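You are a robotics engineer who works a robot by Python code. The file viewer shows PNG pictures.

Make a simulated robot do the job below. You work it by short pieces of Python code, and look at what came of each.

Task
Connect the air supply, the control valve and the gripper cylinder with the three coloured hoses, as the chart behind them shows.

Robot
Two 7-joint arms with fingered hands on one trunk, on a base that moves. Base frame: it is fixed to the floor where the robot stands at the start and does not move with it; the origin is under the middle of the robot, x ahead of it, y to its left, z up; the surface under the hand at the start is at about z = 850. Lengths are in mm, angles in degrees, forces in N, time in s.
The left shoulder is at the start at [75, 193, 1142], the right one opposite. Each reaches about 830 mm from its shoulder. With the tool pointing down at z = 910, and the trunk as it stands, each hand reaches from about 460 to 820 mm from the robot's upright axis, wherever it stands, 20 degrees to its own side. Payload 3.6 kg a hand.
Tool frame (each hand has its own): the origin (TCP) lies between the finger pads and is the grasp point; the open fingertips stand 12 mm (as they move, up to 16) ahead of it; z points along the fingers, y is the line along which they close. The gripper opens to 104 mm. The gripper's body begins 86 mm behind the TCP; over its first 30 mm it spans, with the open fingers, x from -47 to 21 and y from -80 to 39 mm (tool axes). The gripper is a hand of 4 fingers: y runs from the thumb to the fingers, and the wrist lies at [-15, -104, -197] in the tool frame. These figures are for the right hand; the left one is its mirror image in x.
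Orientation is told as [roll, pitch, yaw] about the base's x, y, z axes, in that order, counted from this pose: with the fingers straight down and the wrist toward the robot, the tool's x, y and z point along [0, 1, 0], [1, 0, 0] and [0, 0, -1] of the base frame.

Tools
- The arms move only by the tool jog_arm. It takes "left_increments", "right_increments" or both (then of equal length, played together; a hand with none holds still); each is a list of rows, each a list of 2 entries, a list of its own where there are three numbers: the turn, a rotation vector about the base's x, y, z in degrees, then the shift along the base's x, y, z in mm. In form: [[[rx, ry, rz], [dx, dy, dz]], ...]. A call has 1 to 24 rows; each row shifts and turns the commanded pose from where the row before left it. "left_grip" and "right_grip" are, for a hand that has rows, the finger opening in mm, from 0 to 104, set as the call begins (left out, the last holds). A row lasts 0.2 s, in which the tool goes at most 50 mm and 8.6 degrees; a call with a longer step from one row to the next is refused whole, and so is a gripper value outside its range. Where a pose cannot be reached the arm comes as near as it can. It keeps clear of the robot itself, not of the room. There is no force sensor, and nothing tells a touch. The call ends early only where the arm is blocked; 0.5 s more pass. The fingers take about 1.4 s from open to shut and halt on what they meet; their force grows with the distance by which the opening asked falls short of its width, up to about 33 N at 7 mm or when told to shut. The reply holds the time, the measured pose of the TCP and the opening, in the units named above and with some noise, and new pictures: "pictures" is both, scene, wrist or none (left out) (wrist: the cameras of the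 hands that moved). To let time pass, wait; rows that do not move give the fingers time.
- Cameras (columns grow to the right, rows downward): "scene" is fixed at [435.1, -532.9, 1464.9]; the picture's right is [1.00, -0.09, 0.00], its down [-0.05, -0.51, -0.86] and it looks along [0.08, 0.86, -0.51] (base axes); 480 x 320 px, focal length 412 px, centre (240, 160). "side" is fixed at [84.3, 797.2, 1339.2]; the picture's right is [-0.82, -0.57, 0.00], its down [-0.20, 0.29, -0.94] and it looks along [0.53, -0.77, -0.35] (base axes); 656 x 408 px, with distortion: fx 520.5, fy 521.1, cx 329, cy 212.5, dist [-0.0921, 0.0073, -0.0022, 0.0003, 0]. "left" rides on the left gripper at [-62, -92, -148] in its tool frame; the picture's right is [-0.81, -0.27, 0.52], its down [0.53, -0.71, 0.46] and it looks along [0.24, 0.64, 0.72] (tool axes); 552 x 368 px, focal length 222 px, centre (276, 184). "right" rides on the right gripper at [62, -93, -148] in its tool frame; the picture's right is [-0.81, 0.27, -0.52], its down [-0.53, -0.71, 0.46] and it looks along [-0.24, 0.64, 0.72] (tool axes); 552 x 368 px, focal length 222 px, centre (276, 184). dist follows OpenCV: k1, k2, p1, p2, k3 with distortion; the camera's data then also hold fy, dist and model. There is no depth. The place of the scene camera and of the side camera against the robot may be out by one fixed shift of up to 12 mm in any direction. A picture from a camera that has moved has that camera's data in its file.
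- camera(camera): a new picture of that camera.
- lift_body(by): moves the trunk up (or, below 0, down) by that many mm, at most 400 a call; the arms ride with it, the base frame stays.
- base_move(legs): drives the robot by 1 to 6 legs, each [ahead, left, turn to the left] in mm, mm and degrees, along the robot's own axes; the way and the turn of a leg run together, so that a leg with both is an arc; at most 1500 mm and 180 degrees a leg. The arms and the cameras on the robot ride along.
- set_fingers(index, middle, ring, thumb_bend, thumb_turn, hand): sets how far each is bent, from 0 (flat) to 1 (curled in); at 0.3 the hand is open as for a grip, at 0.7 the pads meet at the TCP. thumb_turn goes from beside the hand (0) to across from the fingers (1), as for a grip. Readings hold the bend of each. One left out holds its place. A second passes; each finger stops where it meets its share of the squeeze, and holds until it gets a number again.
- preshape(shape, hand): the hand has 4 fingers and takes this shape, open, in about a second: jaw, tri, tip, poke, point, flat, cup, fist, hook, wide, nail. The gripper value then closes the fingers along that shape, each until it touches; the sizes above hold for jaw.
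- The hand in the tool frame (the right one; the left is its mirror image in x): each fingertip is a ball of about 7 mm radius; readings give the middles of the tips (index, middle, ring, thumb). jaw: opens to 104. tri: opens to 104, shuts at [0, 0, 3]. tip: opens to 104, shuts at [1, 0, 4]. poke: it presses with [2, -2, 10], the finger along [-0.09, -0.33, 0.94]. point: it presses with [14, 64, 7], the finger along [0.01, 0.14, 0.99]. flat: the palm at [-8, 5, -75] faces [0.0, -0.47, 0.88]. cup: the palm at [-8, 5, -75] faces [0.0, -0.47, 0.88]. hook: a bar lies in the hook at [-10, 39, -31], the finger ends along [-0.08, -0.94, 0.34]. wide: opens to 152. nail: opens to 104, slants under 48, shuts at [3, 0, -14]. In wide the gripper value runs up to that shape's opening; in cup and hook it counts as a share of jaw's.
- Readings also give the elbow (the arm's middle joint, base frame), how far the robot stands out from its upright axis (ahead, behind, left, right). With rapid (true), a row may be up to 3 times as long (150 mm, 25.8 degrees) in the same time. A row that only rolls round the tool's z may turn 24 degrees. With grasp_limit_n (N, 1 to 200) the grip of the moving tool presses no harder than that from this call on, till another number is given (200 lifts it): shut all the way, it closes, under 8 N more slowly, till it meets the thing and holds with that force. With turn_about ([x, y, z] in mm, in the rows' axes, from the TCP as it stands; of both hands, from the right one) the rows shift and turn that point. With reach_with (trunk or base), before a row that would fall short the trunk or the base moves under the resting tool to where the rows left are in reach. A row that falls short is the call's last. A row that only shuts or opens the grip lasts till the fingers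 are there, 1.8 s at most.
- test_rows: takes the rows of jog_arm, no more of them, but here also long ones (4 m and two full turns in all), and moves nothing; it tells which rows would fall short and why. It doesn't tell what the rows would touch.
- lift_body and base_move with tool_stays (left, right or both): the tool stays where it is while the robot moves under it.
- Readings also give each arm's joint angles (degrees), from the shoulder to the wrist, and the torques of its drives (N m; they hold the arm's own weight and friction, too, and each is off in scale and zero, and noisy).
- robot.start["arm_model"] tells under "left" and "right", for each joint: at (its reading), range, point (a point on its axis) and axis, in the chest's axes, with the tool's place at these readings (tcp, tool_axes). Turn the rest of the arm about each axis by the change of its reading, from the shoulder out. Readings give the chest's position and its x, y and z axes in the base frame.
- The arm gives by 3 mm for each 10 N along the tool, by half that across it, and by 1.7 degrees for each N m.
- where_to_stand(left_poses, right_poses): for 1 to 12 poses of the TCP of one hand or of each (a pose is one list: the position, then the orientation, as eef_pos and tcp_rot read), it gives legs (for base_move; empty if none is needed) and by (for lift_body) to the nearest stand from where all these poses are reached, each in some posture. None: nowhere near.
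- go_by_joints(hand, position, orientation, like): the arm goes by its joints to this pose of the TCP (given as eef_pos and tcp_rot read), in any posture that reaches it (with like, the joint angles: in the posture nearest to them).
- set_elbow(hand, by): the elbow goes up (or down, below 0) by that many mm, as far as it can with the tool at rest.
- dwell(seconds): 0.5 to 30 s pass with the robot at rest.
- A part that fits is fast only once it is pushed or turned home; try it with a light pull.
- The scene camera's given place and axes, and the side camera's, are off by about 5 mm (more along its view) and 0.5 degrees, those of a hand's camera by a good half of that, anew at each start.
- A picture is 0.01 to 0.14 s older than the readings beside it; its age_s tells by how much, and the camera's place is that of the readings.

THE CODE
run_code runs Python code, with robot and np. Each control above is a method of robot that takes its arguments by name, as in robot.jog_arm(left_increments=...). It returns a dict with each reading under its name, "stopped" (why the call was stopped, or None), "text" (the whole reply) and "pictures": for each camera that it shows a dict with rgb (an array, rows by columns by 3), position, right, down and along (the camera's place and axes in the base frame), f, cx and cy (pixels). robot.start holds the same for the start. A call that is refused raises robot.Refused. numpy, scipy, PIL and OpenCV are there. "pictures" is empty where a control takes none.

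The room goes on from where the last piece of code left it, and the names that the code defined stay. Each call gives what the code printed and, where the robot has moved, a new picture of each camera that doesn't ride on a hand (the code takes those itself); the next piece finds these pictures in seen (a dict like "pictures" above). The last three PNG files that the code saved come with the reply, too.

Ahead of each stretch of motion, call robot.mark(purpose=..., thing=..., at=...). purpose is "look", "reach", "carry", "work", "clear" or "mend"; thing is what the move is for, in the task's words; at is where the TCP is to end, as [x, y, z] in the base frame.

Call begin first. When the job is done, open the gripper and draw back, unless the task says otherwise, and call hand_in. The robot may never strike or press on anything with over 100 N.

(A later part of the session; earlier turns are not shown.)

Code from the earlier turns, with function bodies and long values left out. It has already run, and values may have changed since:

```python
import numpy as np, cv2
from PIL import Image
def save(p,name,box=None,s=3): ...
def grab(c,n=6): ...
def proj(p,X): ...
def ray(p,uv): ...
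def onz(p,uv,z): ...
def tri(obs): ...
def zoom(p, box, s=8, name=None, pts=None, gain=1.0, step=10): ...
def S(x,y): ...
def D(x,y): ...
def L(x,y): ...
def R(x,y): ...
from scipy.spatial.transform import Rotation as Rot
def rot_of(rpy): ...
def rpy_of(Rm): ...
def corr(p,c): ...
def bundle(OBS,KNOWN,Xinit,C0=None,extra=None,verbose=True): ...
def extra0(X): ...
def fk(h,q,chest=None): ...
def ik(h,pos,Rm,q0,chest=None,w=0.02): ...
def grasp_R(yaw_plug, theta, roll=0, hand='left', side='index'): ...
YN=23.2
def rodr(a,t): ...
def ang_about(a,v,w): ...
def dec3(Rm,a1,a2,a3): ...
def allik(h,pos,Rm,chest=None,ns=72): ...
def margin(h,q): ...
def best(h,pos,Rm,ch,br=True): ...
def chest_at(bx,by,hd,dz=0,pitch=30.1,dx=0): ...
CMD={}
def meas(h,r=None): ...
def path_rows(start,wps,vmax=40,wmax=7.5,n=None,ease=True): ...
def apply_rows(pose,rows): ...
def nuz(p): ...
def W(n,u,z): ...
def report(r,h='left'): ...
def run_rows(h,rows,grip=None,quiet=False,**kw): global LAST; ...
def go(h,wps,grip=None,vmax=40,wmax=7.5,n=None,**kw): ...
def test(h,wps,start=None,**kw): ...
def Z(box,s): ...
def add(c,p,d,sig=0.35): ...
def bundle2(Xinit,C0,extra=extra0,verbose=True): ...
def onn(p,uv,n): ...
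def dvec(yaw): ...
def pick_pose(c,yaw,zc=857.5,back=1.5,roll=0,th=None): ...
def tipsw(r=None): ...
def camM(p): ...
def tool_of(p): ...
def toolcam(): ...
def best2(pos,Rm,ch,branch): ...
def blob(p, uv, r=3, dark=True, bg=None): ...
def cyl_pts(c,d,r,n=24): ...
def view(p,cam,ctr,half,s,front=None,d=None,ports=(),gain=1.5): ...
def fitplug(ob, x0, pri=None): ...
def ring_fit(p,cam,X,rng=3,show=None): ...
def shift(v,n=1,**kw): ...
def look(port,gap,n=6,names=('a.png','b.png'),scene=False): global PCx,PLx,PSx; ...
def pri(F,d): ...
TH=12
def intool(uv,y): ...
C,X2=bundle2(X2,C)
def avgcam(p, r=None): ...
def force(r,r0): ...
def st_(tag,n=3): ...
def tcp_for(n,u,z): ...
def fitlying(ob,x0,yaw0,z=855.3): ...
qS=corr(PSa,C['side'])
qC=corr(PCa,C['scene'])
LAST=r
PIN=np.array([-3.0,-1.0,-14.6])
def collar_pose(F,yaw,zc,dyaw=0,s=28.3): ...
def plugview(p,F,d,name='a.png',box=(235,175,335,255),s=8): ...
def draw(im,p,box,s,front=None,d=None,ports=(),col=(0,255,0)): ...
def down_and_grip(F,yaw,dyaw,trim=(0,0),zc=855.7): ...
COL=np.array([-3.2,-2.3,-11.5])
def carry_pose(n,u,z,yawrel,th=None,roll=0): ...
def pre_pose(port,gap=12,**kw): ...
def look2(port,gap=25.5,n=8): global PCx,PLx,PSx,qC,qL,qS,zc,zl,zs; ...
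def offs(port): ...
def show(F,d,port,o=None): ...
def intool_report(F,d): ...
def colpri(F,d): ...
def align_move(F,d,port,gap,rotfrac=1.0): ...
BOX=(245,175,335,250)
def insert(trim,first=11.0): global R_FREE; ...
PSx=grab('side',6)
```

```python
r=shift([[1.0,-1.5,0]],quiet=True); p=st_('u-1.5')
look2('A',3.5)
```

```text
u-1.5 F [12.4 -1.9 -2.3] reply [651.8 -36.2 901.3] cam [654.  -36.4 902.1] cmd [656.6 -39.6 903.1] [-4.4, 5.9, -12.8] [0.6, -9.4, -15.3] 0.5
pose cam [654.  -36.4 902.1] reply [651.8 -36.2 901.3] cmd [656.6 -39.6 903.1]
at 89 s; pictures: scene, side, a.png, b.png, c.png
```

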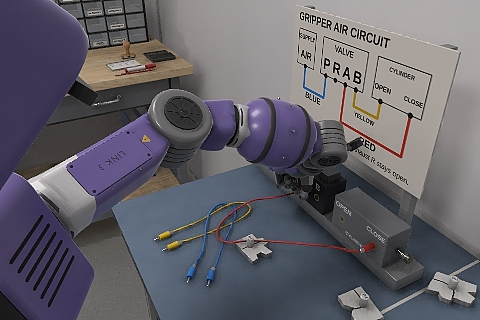

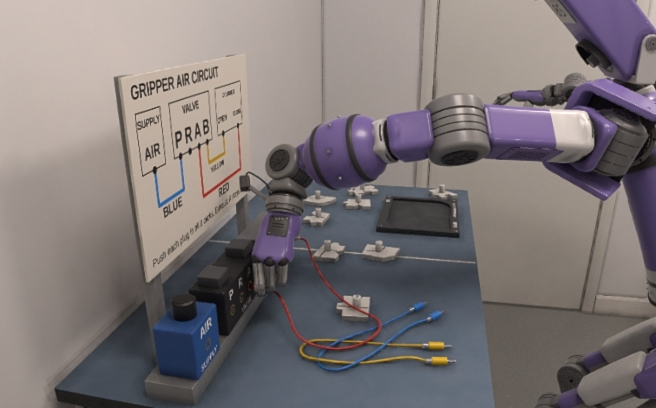

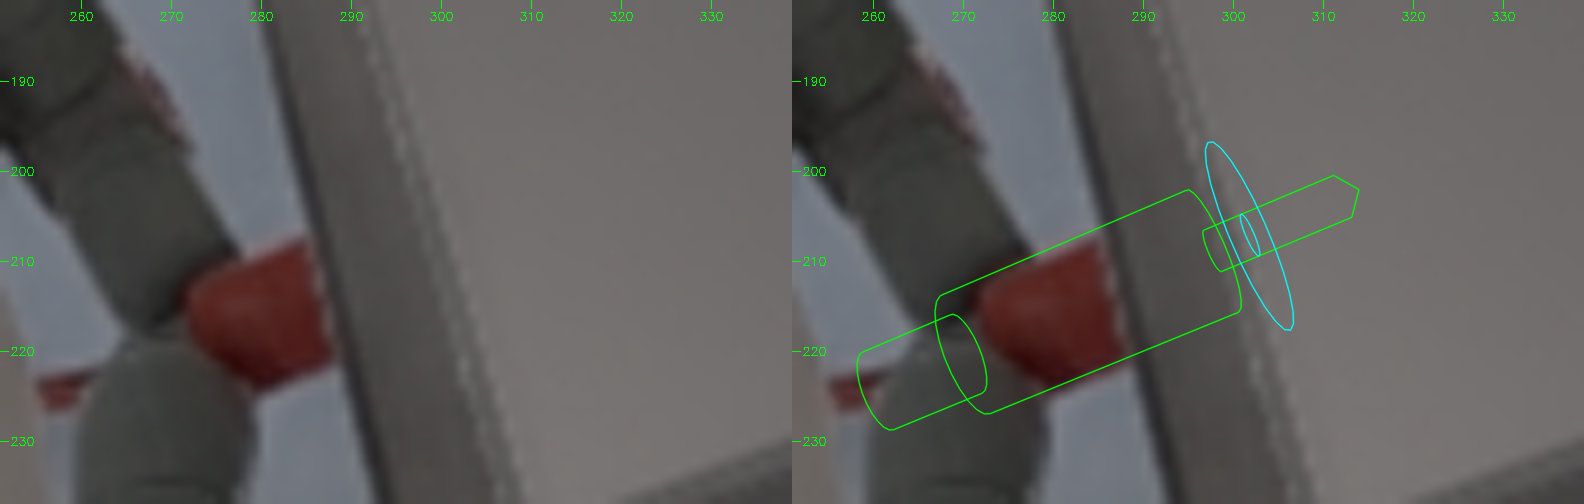

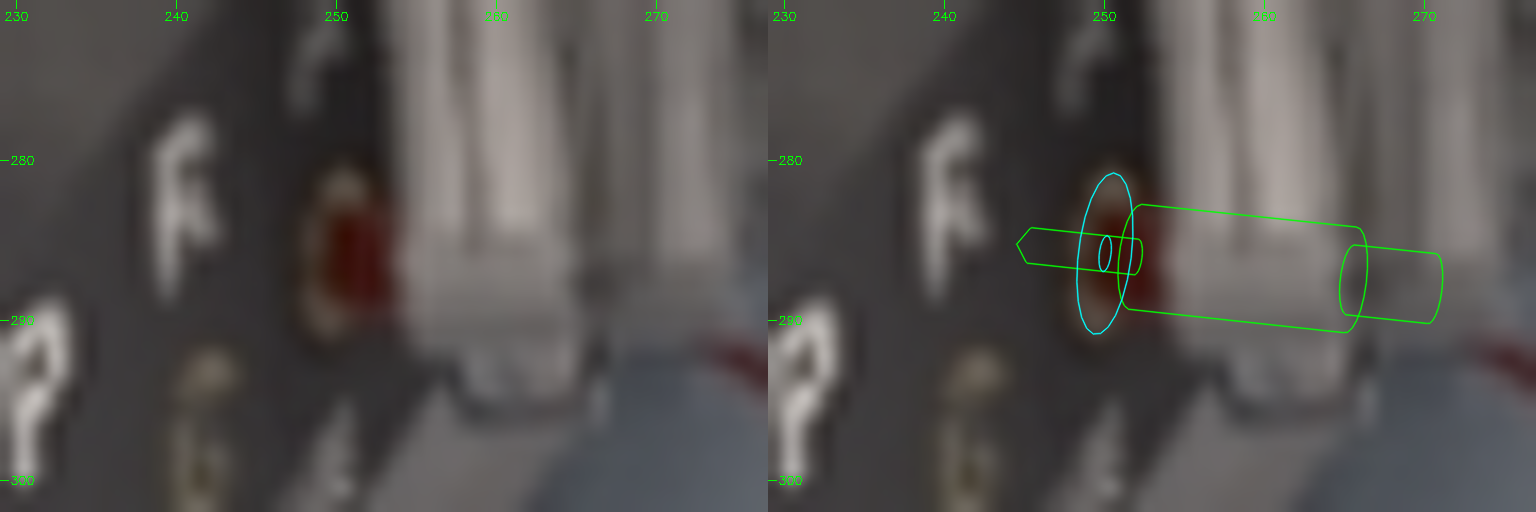

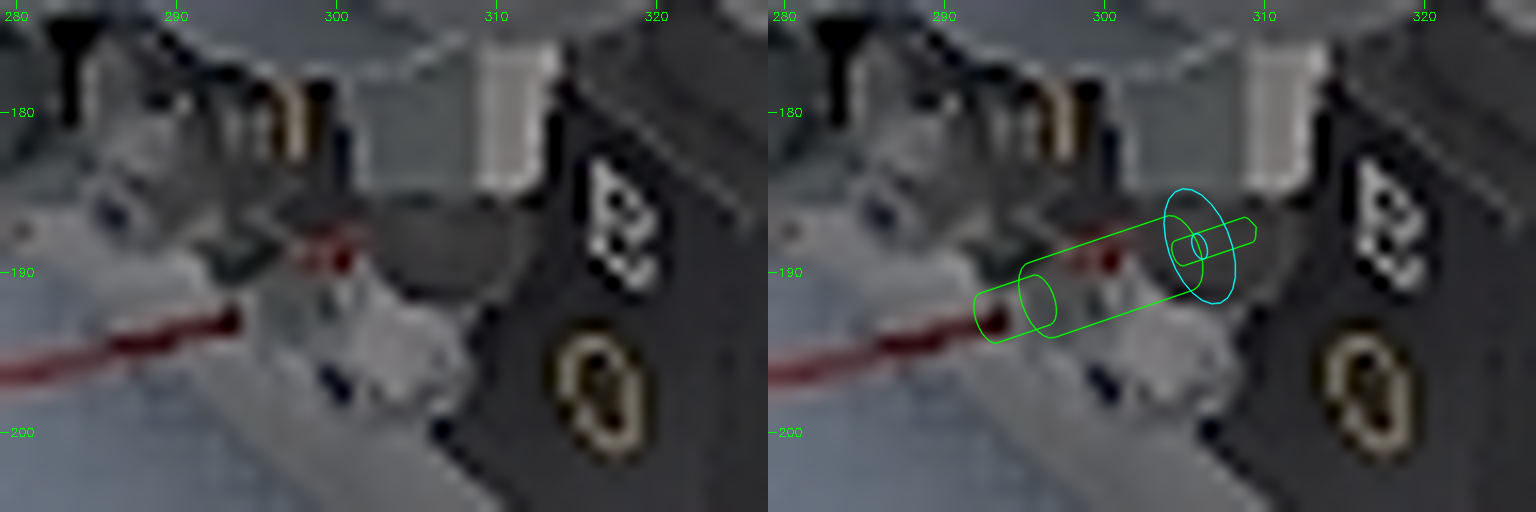

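```python
robot.mark(purpose='work',thing='red hose plug in port A: light pull check',at=W(649,-37,903).tolist())
r=shift([[-3.5,1.2,0],[-3.5,0.8,-0.3]],quiet=True); p=st_('pull')
look2('A',0)
```

```text
pull F [-3.2 -1.3 -0.8] reply [650.6 -36.8 902.4] cam [650.1 -37.3 903.6] cmd [649.6 -37.6 902.8] [-4.4, 5.9, -12.8] [-0.9, -10.4, -15.4] 0.5
pose cam [650.1 -37.3 903.6] reply [650.6 -36.8 902.4] cmd [649.6 -37.6 902.8]
at 90 s; pictures: scene, side, a.png, b.png, c.png
```

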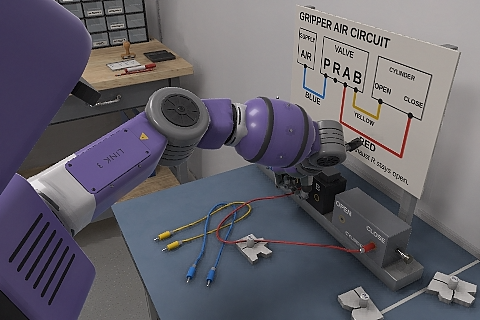

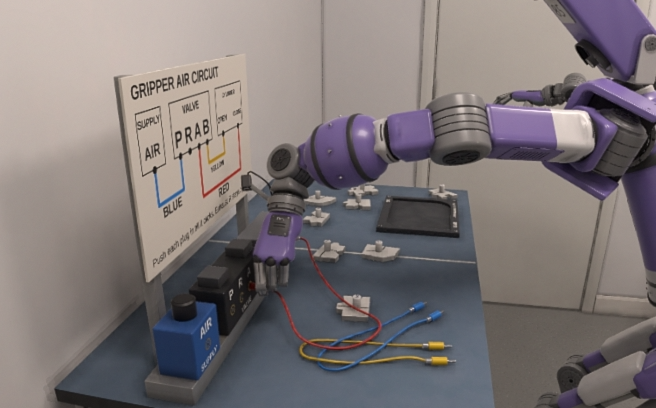

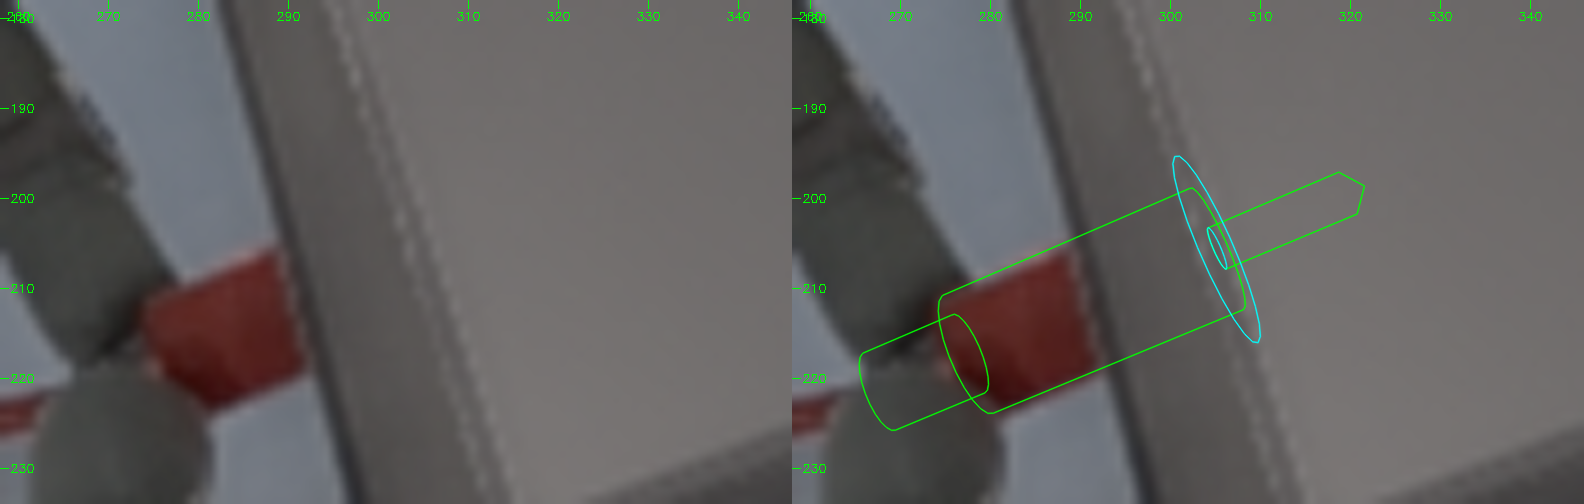

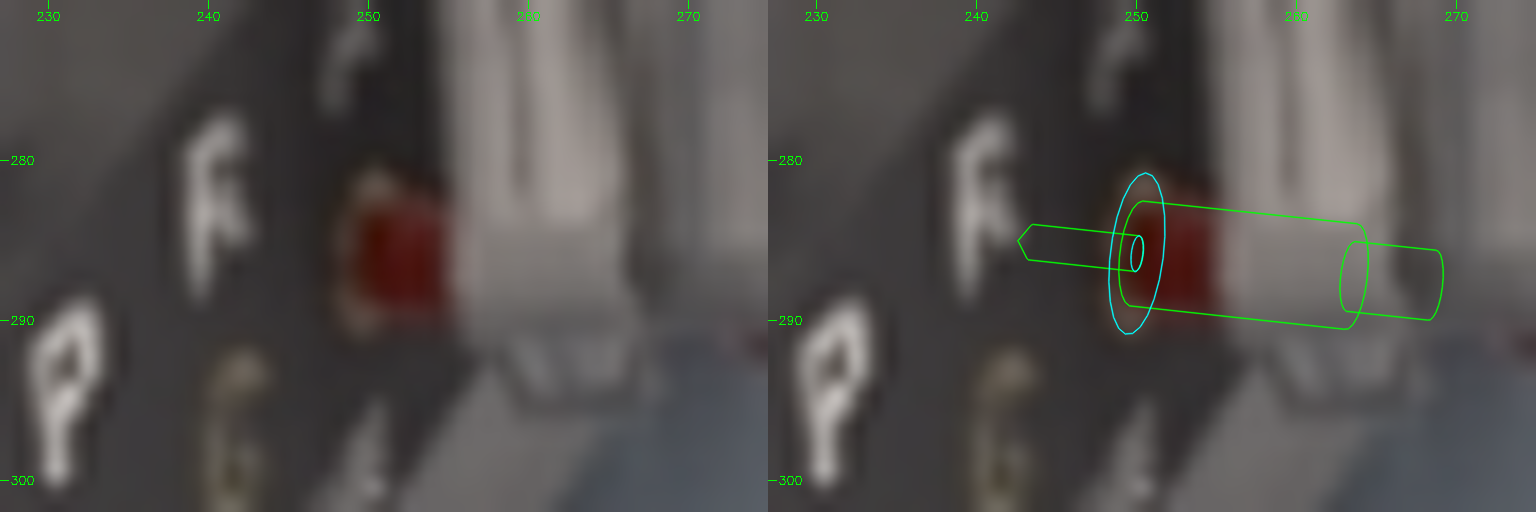

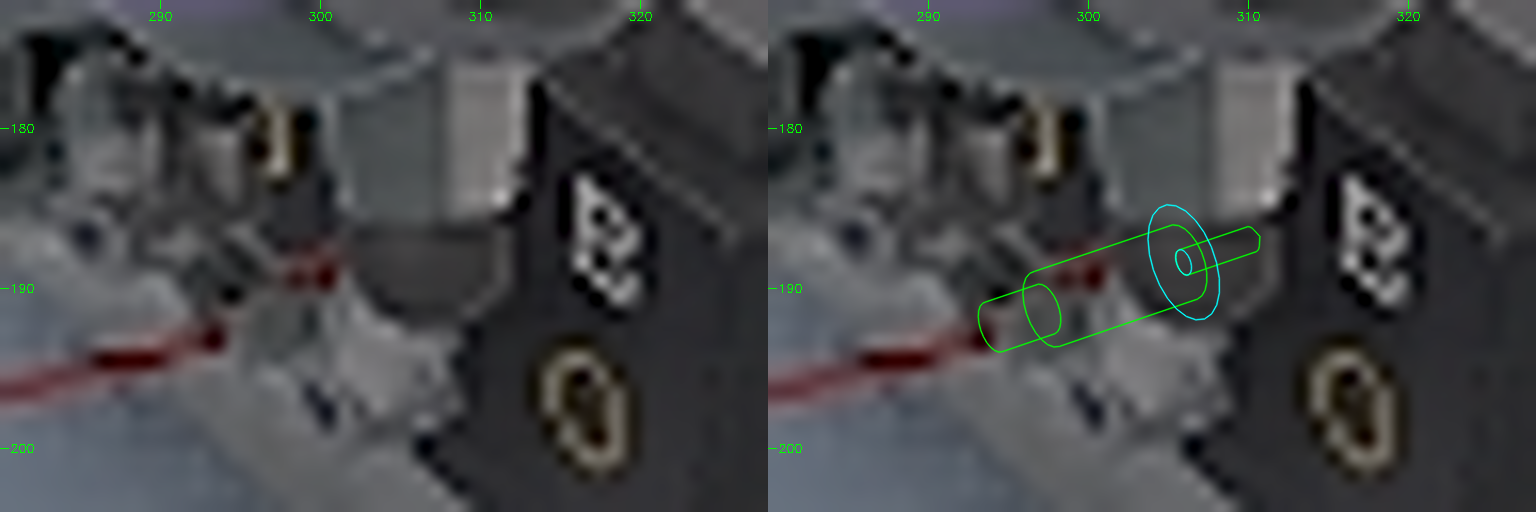

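```python
r=shift([[-2.2,0,0]],quiet=True); p=st_('pull2')
look2('A',0)
a=np.array(Image.open('a.png')); b=np.array(Image.open('b.png'))
Image.fromarray(np.hstack([a[:504,792:],b[:504,768:]])).save('a.png')
zoom(PSx,(270,280,470,385),7,'b.png',gain=1.3); zoom(PCx,(145,180,300,295),8,'c.png',gain=1.3)
```

```text
pull2 F [-6.  -1.4  0.6] reply [649.2 -38.  902. ] cam [650.5 -38.1 902.1] cmd [647.4 -37.6 902.8] [-5.1, 5.9, -12.3] [-1.9, -9.9, -14.9] 0.3
pose cam [650.5 -38.1 902.1] reply [649.2 -38.  902. ] cmd [647.4 -37.6 902.8]
at 91 s; pictures: scene, side, a.png, b.png, c.png
```

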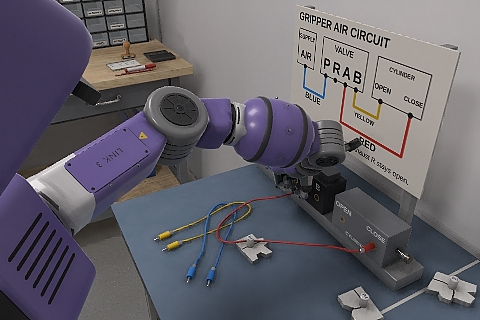

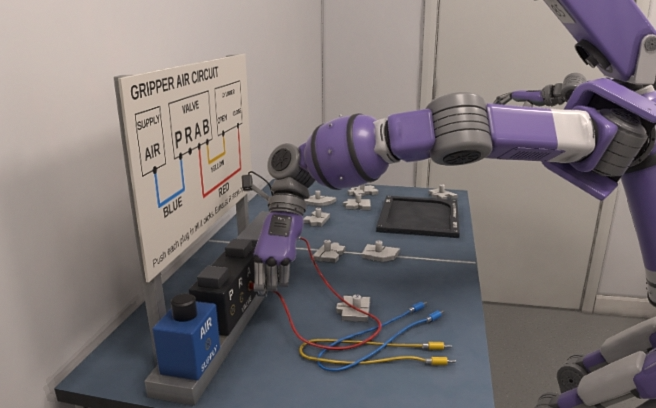

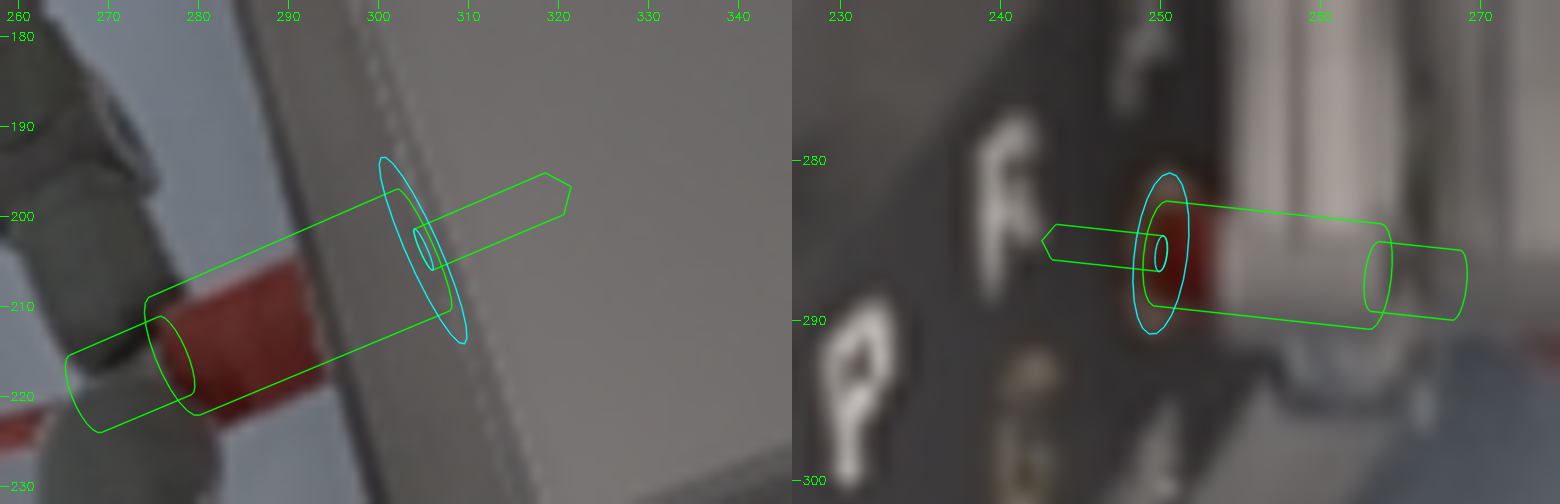

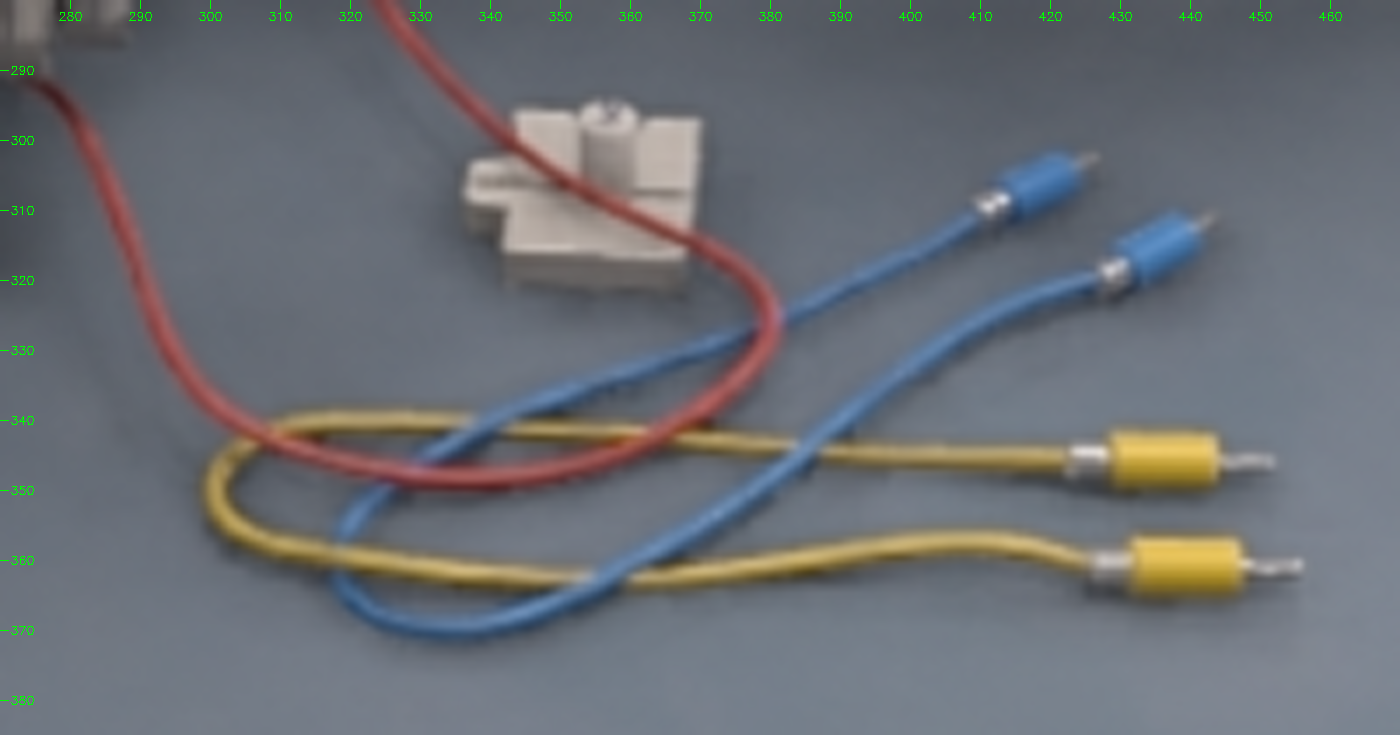

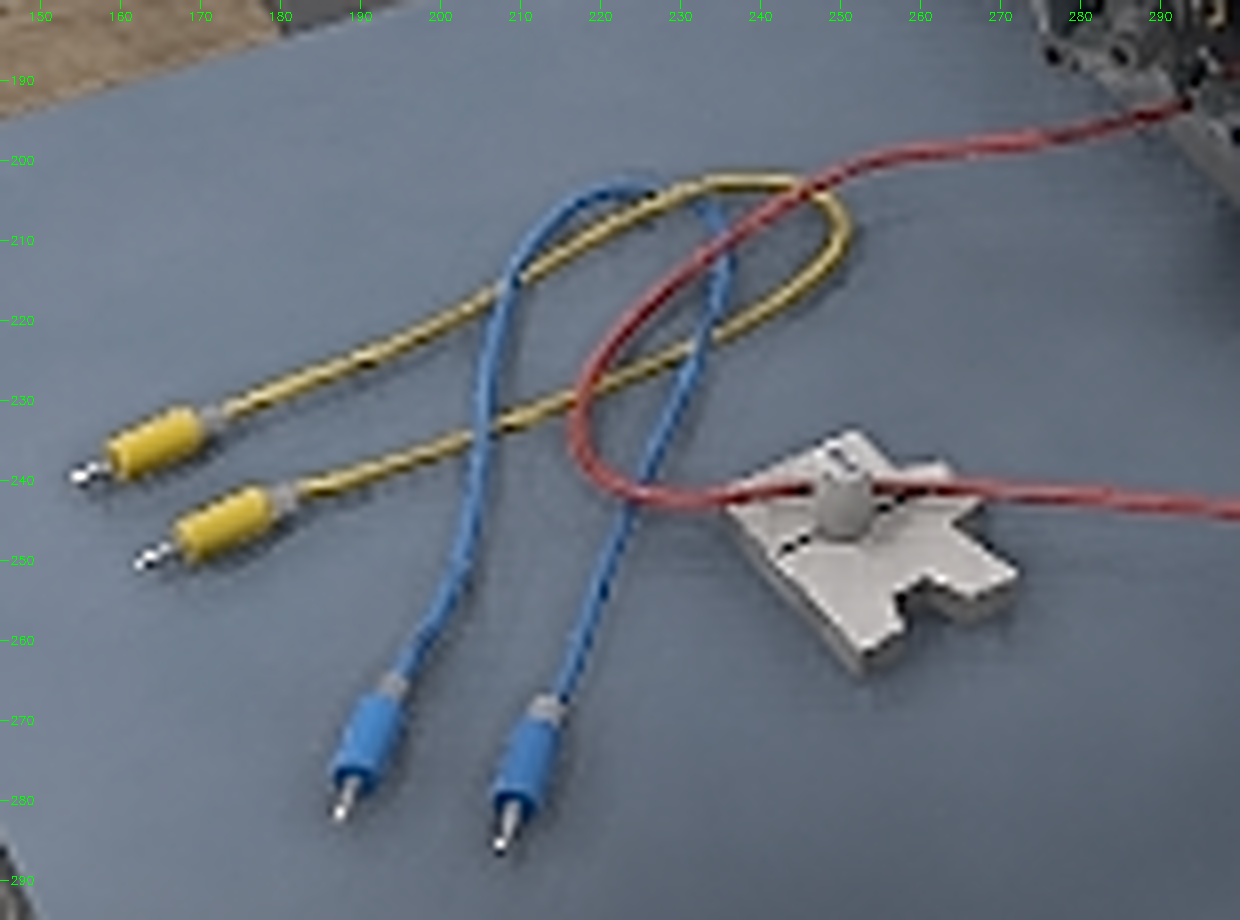

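```python
zs_=Z((270,280),7); zc_=Z((145,180),8)
Fb1,yb1=fitlying([(qS,13,zs_(1213,217),.7),(qS,-28.5,zs_(1113,273),.5),(qS,-12,zs_(1158,248),.5),(qC,13,zc_(340,815),.6),(qC,-28.5,zc_(395,685),.5),(qC,-12,zc_(370,740),.5)],W(360,-108,855),-106)
Fb2,yb2=fitlying([(qS,13,zs_(1097,157),.7),(qS,-28.5,zs_(992,207),.5),(qS,-12,zs_(1041,183),.5),(qC,13,zc_(500,848),.6),(qC,-28.5,zc_(547,708),.5),(qC,-12,zc_(526,765),.5)],W(390,-133,855),-106)
print('PIN',PIN,'COL',COL,'TH',TH)
# hose traces
def trace(q,zf,pts,z=852): return np.array([onz(q,zf(*p),z) for p in pts])
bl=trace(qC,zc_,[(395,685),(450,590),(478,470),(490,350),(520,260),(570,205),(630,186),(700,200),(726,260),(700,350),(650,460),(600,580),(547,708)])
ye=trace(qC,zc_,[(215,415),(350,365),(500,295),(600,225),(700,187),(790,182),(843,220),(810,280),(700,345),(580,395),(480,430),(285,490)])
for nm,t in [('blue',bl),('yellow',ye)]:
    print(nm,np.linalg.norm(np.diff(t,axis=0),axis=1).sum().round(),[nuz(x)[:2].round().tolist() for x in t])
p0,R0=CMD['left']
hov=collar_pose(Fb1,yb1,900)
up=(p0+W(-4,0,32),R0)
mid=(W(540,-55,950),grasp_R(YN-45,10))
test('left',[up,mid,hov])
print(nuz(hov[0]))
```

```text
front [ 360.  -107.9  856.2] yaw rel -128.7 collar [377.8 -85.7 856.2] res [ 1.  -0.2 -0.8  0.2 -1.2  0.7  0.2  0.4 -1.4  1.3  0.2 -0.2  1.3]
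front [ 390.2 -133.5  856. ] yaw rel -129.4 collar [ 408.3 -111.5  856. ] res [ 1.  -0.5  0.1  0.3 -1.2  1.   0.2 -0.9 -0.6  1.7  0.4 -0.1  1.1]
PIN [ -3.   -1.  -14.6] COL [ -3.2  -2.3 -11.5] TH 12
blue 458.0 [[381.0, -81.0], [407.0, -57.0], [432.0, -18.0], [455.0, 26.0], [480.0, 59.0], [504.0, 76.0], [524.0, 76.0], [540.0, 60.0], [533.0, 30.0], [508.0, -2.0], [474.0, -37.0], [442.0, -72.0], [411.0, -106.0]]
yellow 421.0 [[377.0, 37.0], [418.0, 39.0], [468.0, 47.0], [508.0, 63.0], [543.0, 65.0], [568.0, 54.0], [573.0, 30.0], [550.0, 10.0], [509.0, -1.0], [469.0, -4.0], [439.0, -4.0], [383.0, -0.0]]
21 rows: every row is in reach
left fingertips at the last pose, as now bent (base frame): [[386.0, 66.0, 898.0], [383.0, 90.0, 941.0], [387.0, 109.0, 944.0], [372.0, 74.0, 900.0]]
[378.4 -86.5 885.1]
at 91 s; pictures: scene, side
```

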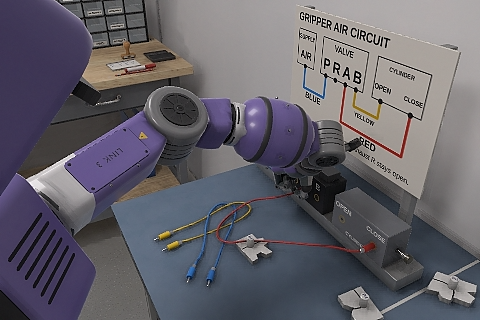

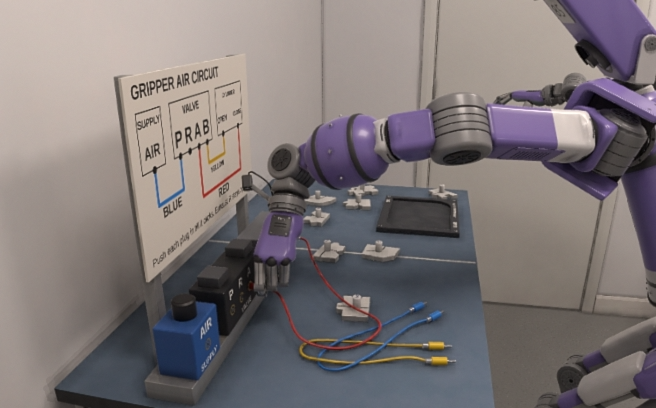

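```python
robot.mark(purpose='clear',thing='red hose plug in port A',at=up[0].tolist())
r=shift([[0,0,0]],grip=21,quiet=True); print(r['left_fingertips'])
r=go('left',[up],n=2,quiet=True)
robot.mark(purpose='reach',thing='blue hose, first plug',at=collar_pose(Fb1,yb1,855.7)[0].tolist())
hov2=collar_pose(Fb1,yb1,870)
r=go('left',[mid,collar_pose(Fb1,yb1,905),hov2])
pl=avgcam(grab('left',6)); plugview(pl,Fb1,dvec(yb1),'a.png',box=(225,150,345,260),s=6)
PSx=grab('side',6); PCx=grab('scene',6)
Image.fromarray(np.hstack([zoom(PSx,(225,265,290,315),10,gain=1.5),zoom(PCx,(275,165,340,215),10,gain=1.5)])).save('b.png')
Image.fromarray(np.hstack([zoom(PSx,(390,280,465,340),9,gain=1.3),zoom(PCx,(160,230,235,290),9,gain=1.3)])).save('c.png')
```

```text
[[-2.9, 18.5, -13.8], [7.0, -3.4, -46.5], [24.7, -6.8, -56.3], [-2.5, -18.7, -15.4]]
t 97.5 stop None nuz [378.9 -85.1 853.9] err(nuz) [ 0.5  1.4 -1.2] roterr [ 10.2  17.3 117.7] gap 21.9
  q [-13.5, 37.7, 65.8, 110.6, 89.5, -84.1, -30.9] elbow [5.150e+01 1.000e-01 9.639e+02] tips [[-2.9, 18.5, -13.8], [7.0, -3.4, -46.5], [24.7, -6.8, -56.3], [-2.5, -18.1, -14.9]] bend [0.72, 0.93, 0.95, 0.5, 1.0]
pose cam [379.1 -86.4 854.3] reply [378.9 -85.1 853.9] cmd [378.4 -86.5 855.1]
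at 97 s; pictures: scene, side, a.png, b.png, c.png
```

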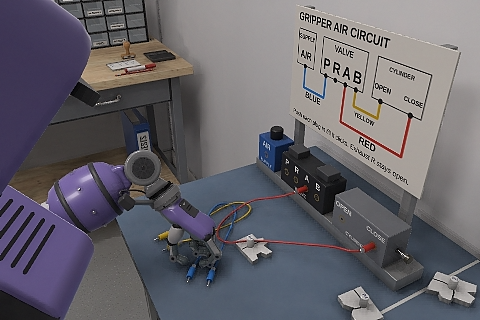

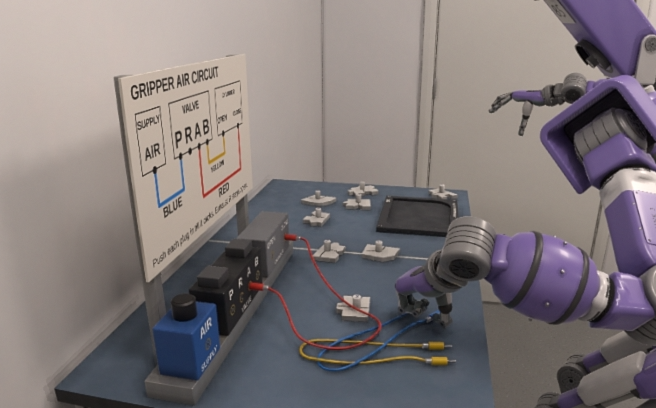

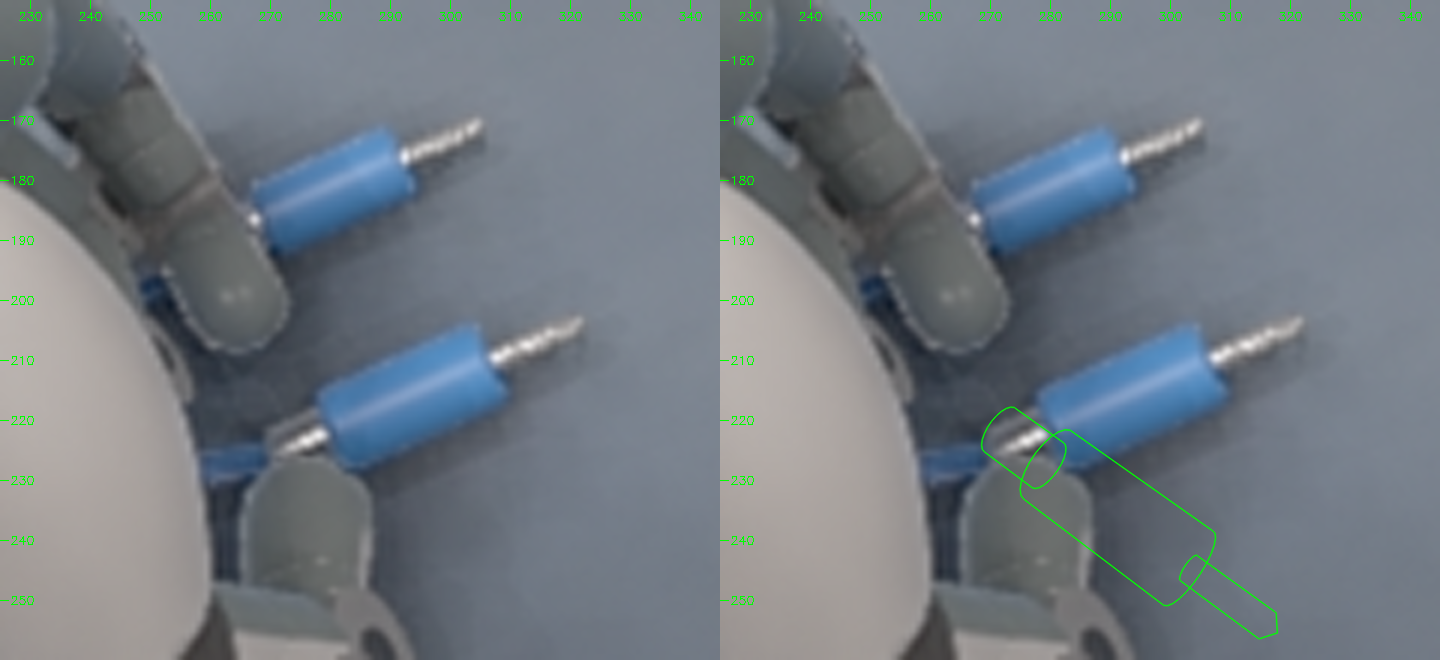

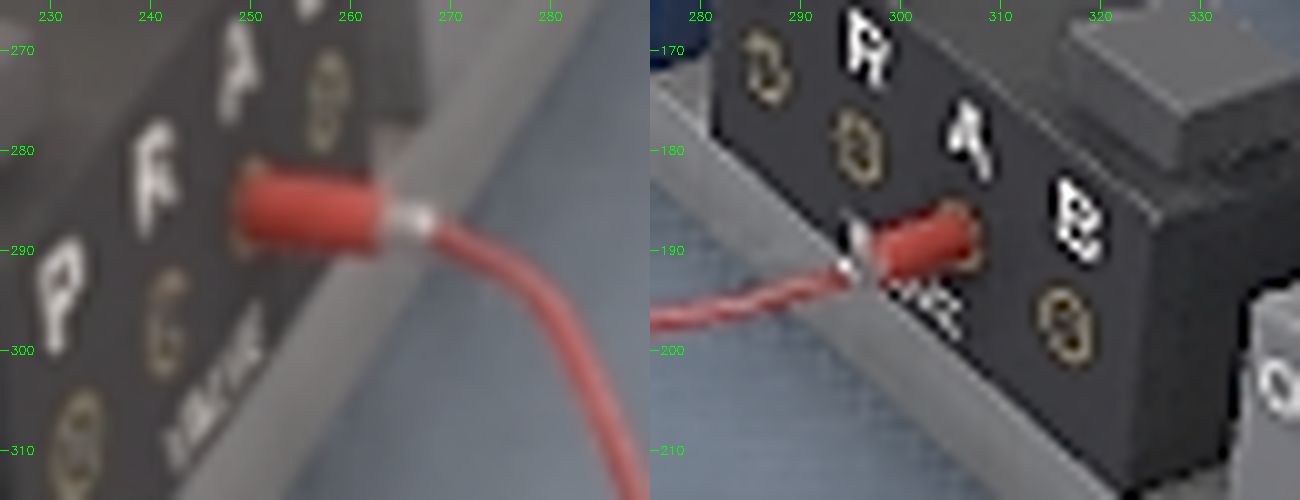

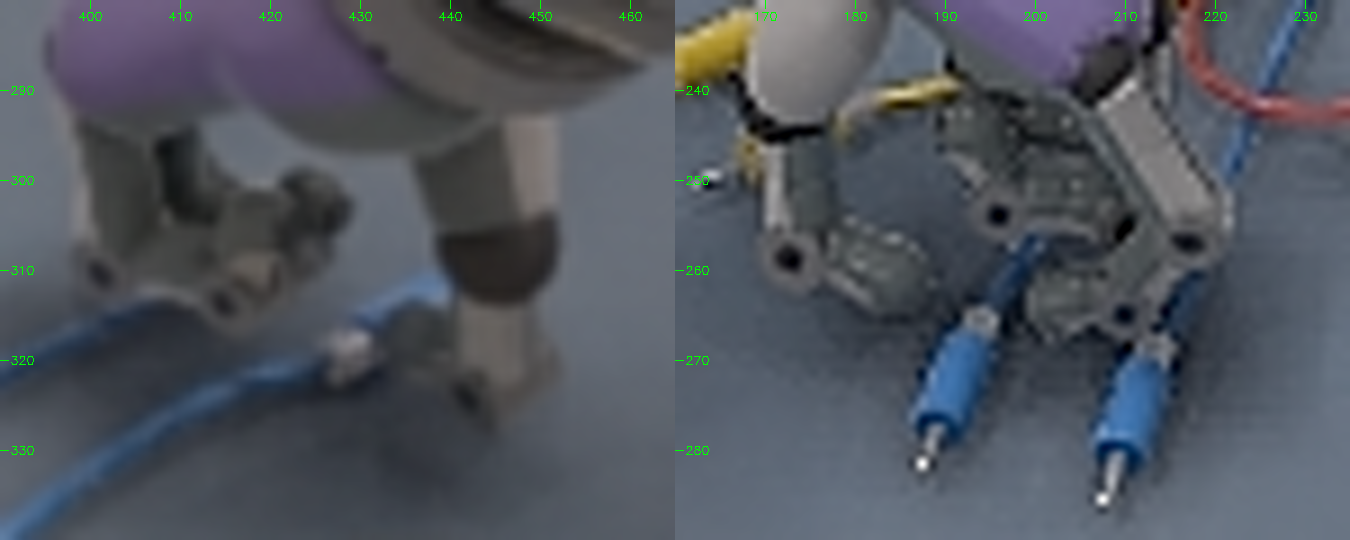

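```python
print(LAST['left_tcp_rot'])
pl0=grab('left',6); pt,Rt=tool_of(pl0); print(nuz(pt), np.degrees(Rot.from_matrix(Rt@CMD['left'][1].T).as_rotvec()).round(1))
R00=np.array([[0,1,0],[1,0,0],[0,0,-1]],float).T
for o in ['xyz','XYZ']: print(o,Rot.from_matrix(CMD['left'][1]@R00.T).as_euler(o,degrees=True))
```

```text
[-12.3, -0.2, -15.6]
[379.1 -86.4 854.3] [-0.3 -0.2 -0.1]
xyz [-1.20002177e+01 -3.49512803e-04 -1.55337528e+01]
XYZ [-11.57401536   3.19160687 -15.21024628]
at 97 s; pictures: none, as the robot has not moved
```

```python
R0=R00.copy()
pl=avgcam(pl0); plugview(pl,Fb1,dvec(yb1),'a.png',box=(225,150,345,260),s=6)
qL=corr(pl,C['left']); qS=corr(PSx,C['side']); qC=corr(PCx,C['scene'])
pT,RT=tool_of(pl)
def onplane(q,uv,x):
    d=RT.T@ray(q,uv); o=RT.T@(q['position']-pT); return o+d*(x-o[0])/d[0]
zc_=Z((160,230),9)
for nm,xy,x in [('DIP',(1122-675,315),-10),('PIP',(1188-675,243),-10),('thumbIP',(789-675,259),-12),('midDIP',(998-675,215),0)]:
    for xx in (x-2,x,x+2): print(nm,onplane(qC,zc_(*xy),xx).round(1))
print('tips px',proj(qC,tipsw()).round(1))
za=Z((225,150),6)
F1,y1_=fitlying([(qL,13,za(582,322),.5),(qL,0,za(493,358),.7),(qL,-12,za(413,396),.5),(qS,-28.5,Z((270,280),7)(1113,273),1),(qC,13,Z((145,180),8)(340,815),1),(qC,-28.5,Z((145,180),8)(395,685),1)],Fb1,yb1)
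F2,y2_=fitlying([(qL,13,za(482,125),.5),(qL,0,za(405,158),.7),(qL,-12,za(335,190),.5),(qC,13,Z((145,180),8)(500,848),1),(qC,-28.5,Z((145,180),8)(547,708),1)],Fb2,yb2)
print('b1 collar in tool',(RT.T@(F1-28.5*dvec(y1_)-pT)).round(1),'b2',(RT.T@(F2-28.5*dvec(y2_)-pT)).round(1))
zoom(PCx,(165,235,230,290),16,'b.png',gain=1.5,pts=proj(qC,tipsw()))
zoom(pl,(190,100,330,290),5,'c.png',gain=1.7,pts=proj(qL,tipsw()))
```

```text
pose cam [379.1 -86.4 854.3] reply [378.9 -85.1 853.9] cmd [378.4 -86.5 855.1]
DIP [-12.   34.5 -17.1]
DIP [-10.   34.  -15.8]
DIP [ -8.   33.5 -14.4]
PIP [-12.   48.9 -37. ]
PIP [-10.   48.4 -35.7]
PIP [ -8.   48.  -34.4]
thumbIP [-14.  -39.6 -21.6]
thumbIP [-12.  -40.4 -20.2]
thumbIP [-10.  -41.1 -18.9]
midDIP [ -2.    4.  -31.5]
midDIP [  0.    3.4 -30.2]
midDIP [  2.    2.8 -28.9]
tips px [[202.7 262.7]
 [193.3 244.3]
 [194.2 235.3]
 [184.9 259.8]]
front [ 360.6 -107.1  855.6] yaw rel -129.4 collar [378.7 -85.  855.6] res [-0.1 -0.2  0.2  0.5  0.1 -0.2 -1.   0.5  0.2  0.  -0.4  0.5  0.5]
front [ 391.1 -132.4  855.3] yaw rel -130.1 collar [ 409.5 -110.6  855.3] res [ 0.1 -0.1  0.1  0.2  0.   0.   0.2 -0.9  0.1  0.6  0. ]
b1 collar in tool [ 0.1 -0.7 -1.6] b2 [-0.5 39.3 -1. ]
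at 97 s; pictures: a.png, b.png, c.png
```

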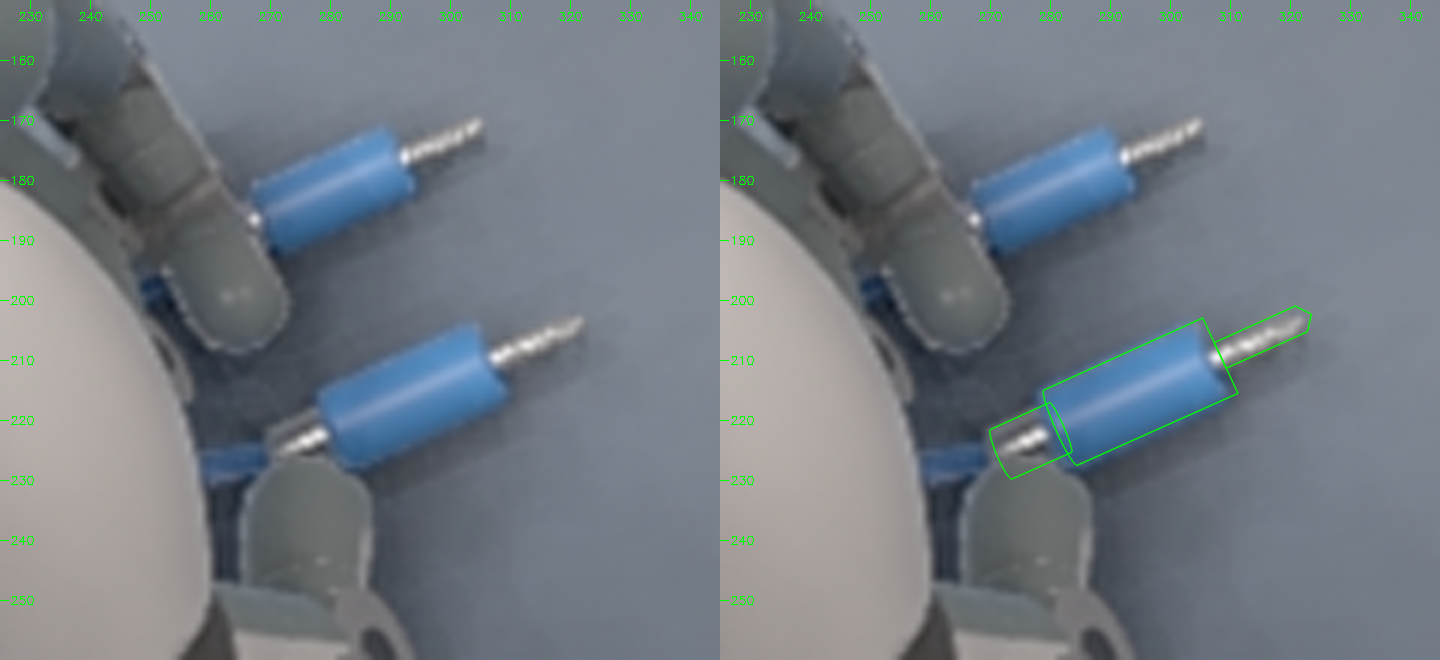

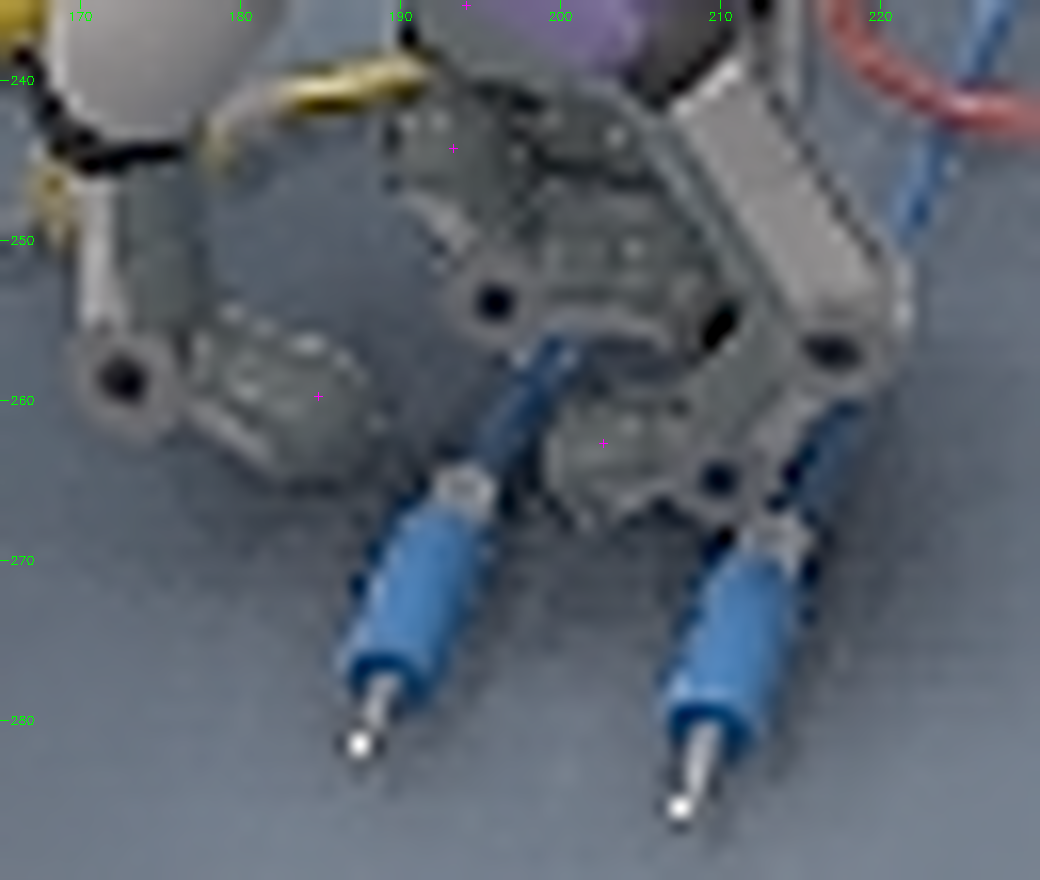

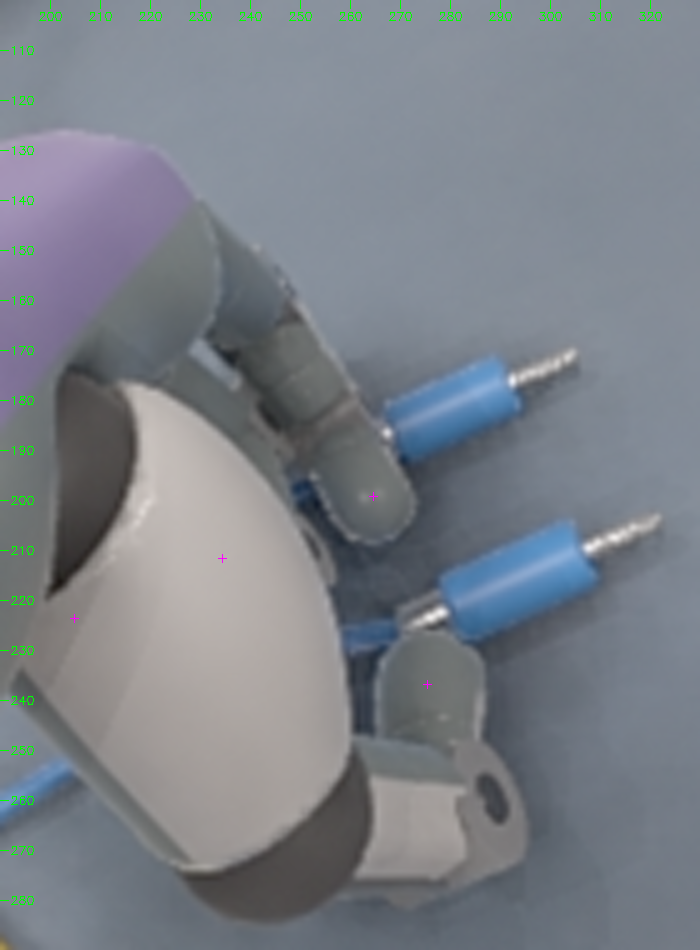

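```python
def down_and_grip(F,yaw,dyaw,trim=(0,0),zc=855.7,grip=None):
    p,Rm=collar_pose(F,yaw,zc,dyaw); p=p+dvec(yaw)*trim[0]+dvec(yaw+90)*trim[1]
    r0=LAST
    r=go('left',[(p,Rm)],n=3,quiet=True,grip=grip); print('down',[nuz(t) for t in tipsw()[[0,3]]],r['left_fingertips'][0],r['left_fingertips'][3],'err',nuz(meas('left')[0]-CMD['left'][0]),'F',force(r,r0))
    a0=grab('left',3)
    r=shift([[0,0,0]],grip=0,grasp_limit_n=6,quiet=True); print('shut',r['left_finger_gap'],r['left_fingertips'][0],r['left_fingertips'][3])
    a=grab('left',3)
    return a0,a
a0,a1=down_and_grip(F1,y1_,0,trim=(0,-1.6),grip=12)
BX=(235,160,335,260)
Image.fromarray(np.hstack([zoom(a0,BX,7,gain=1.6),zoom(a1,BX,7,gain=1.6)])).save('a.png')
```

```text
down [array([385.4, -93.8, 856.7]), array([366.7, -76.1, 859.3])] [-4.5, 11.8, -14.3] [-3.2, -13.9, -17.2] err [-0.8 -0.4  1. ] F [ 0.9 -1.  -3.8]
shut 6.1 [-4.4, 7.6, -12.8] [-3.1, -10.6, -15.6]
at 100 s; pictures: scene, side, a.png
```

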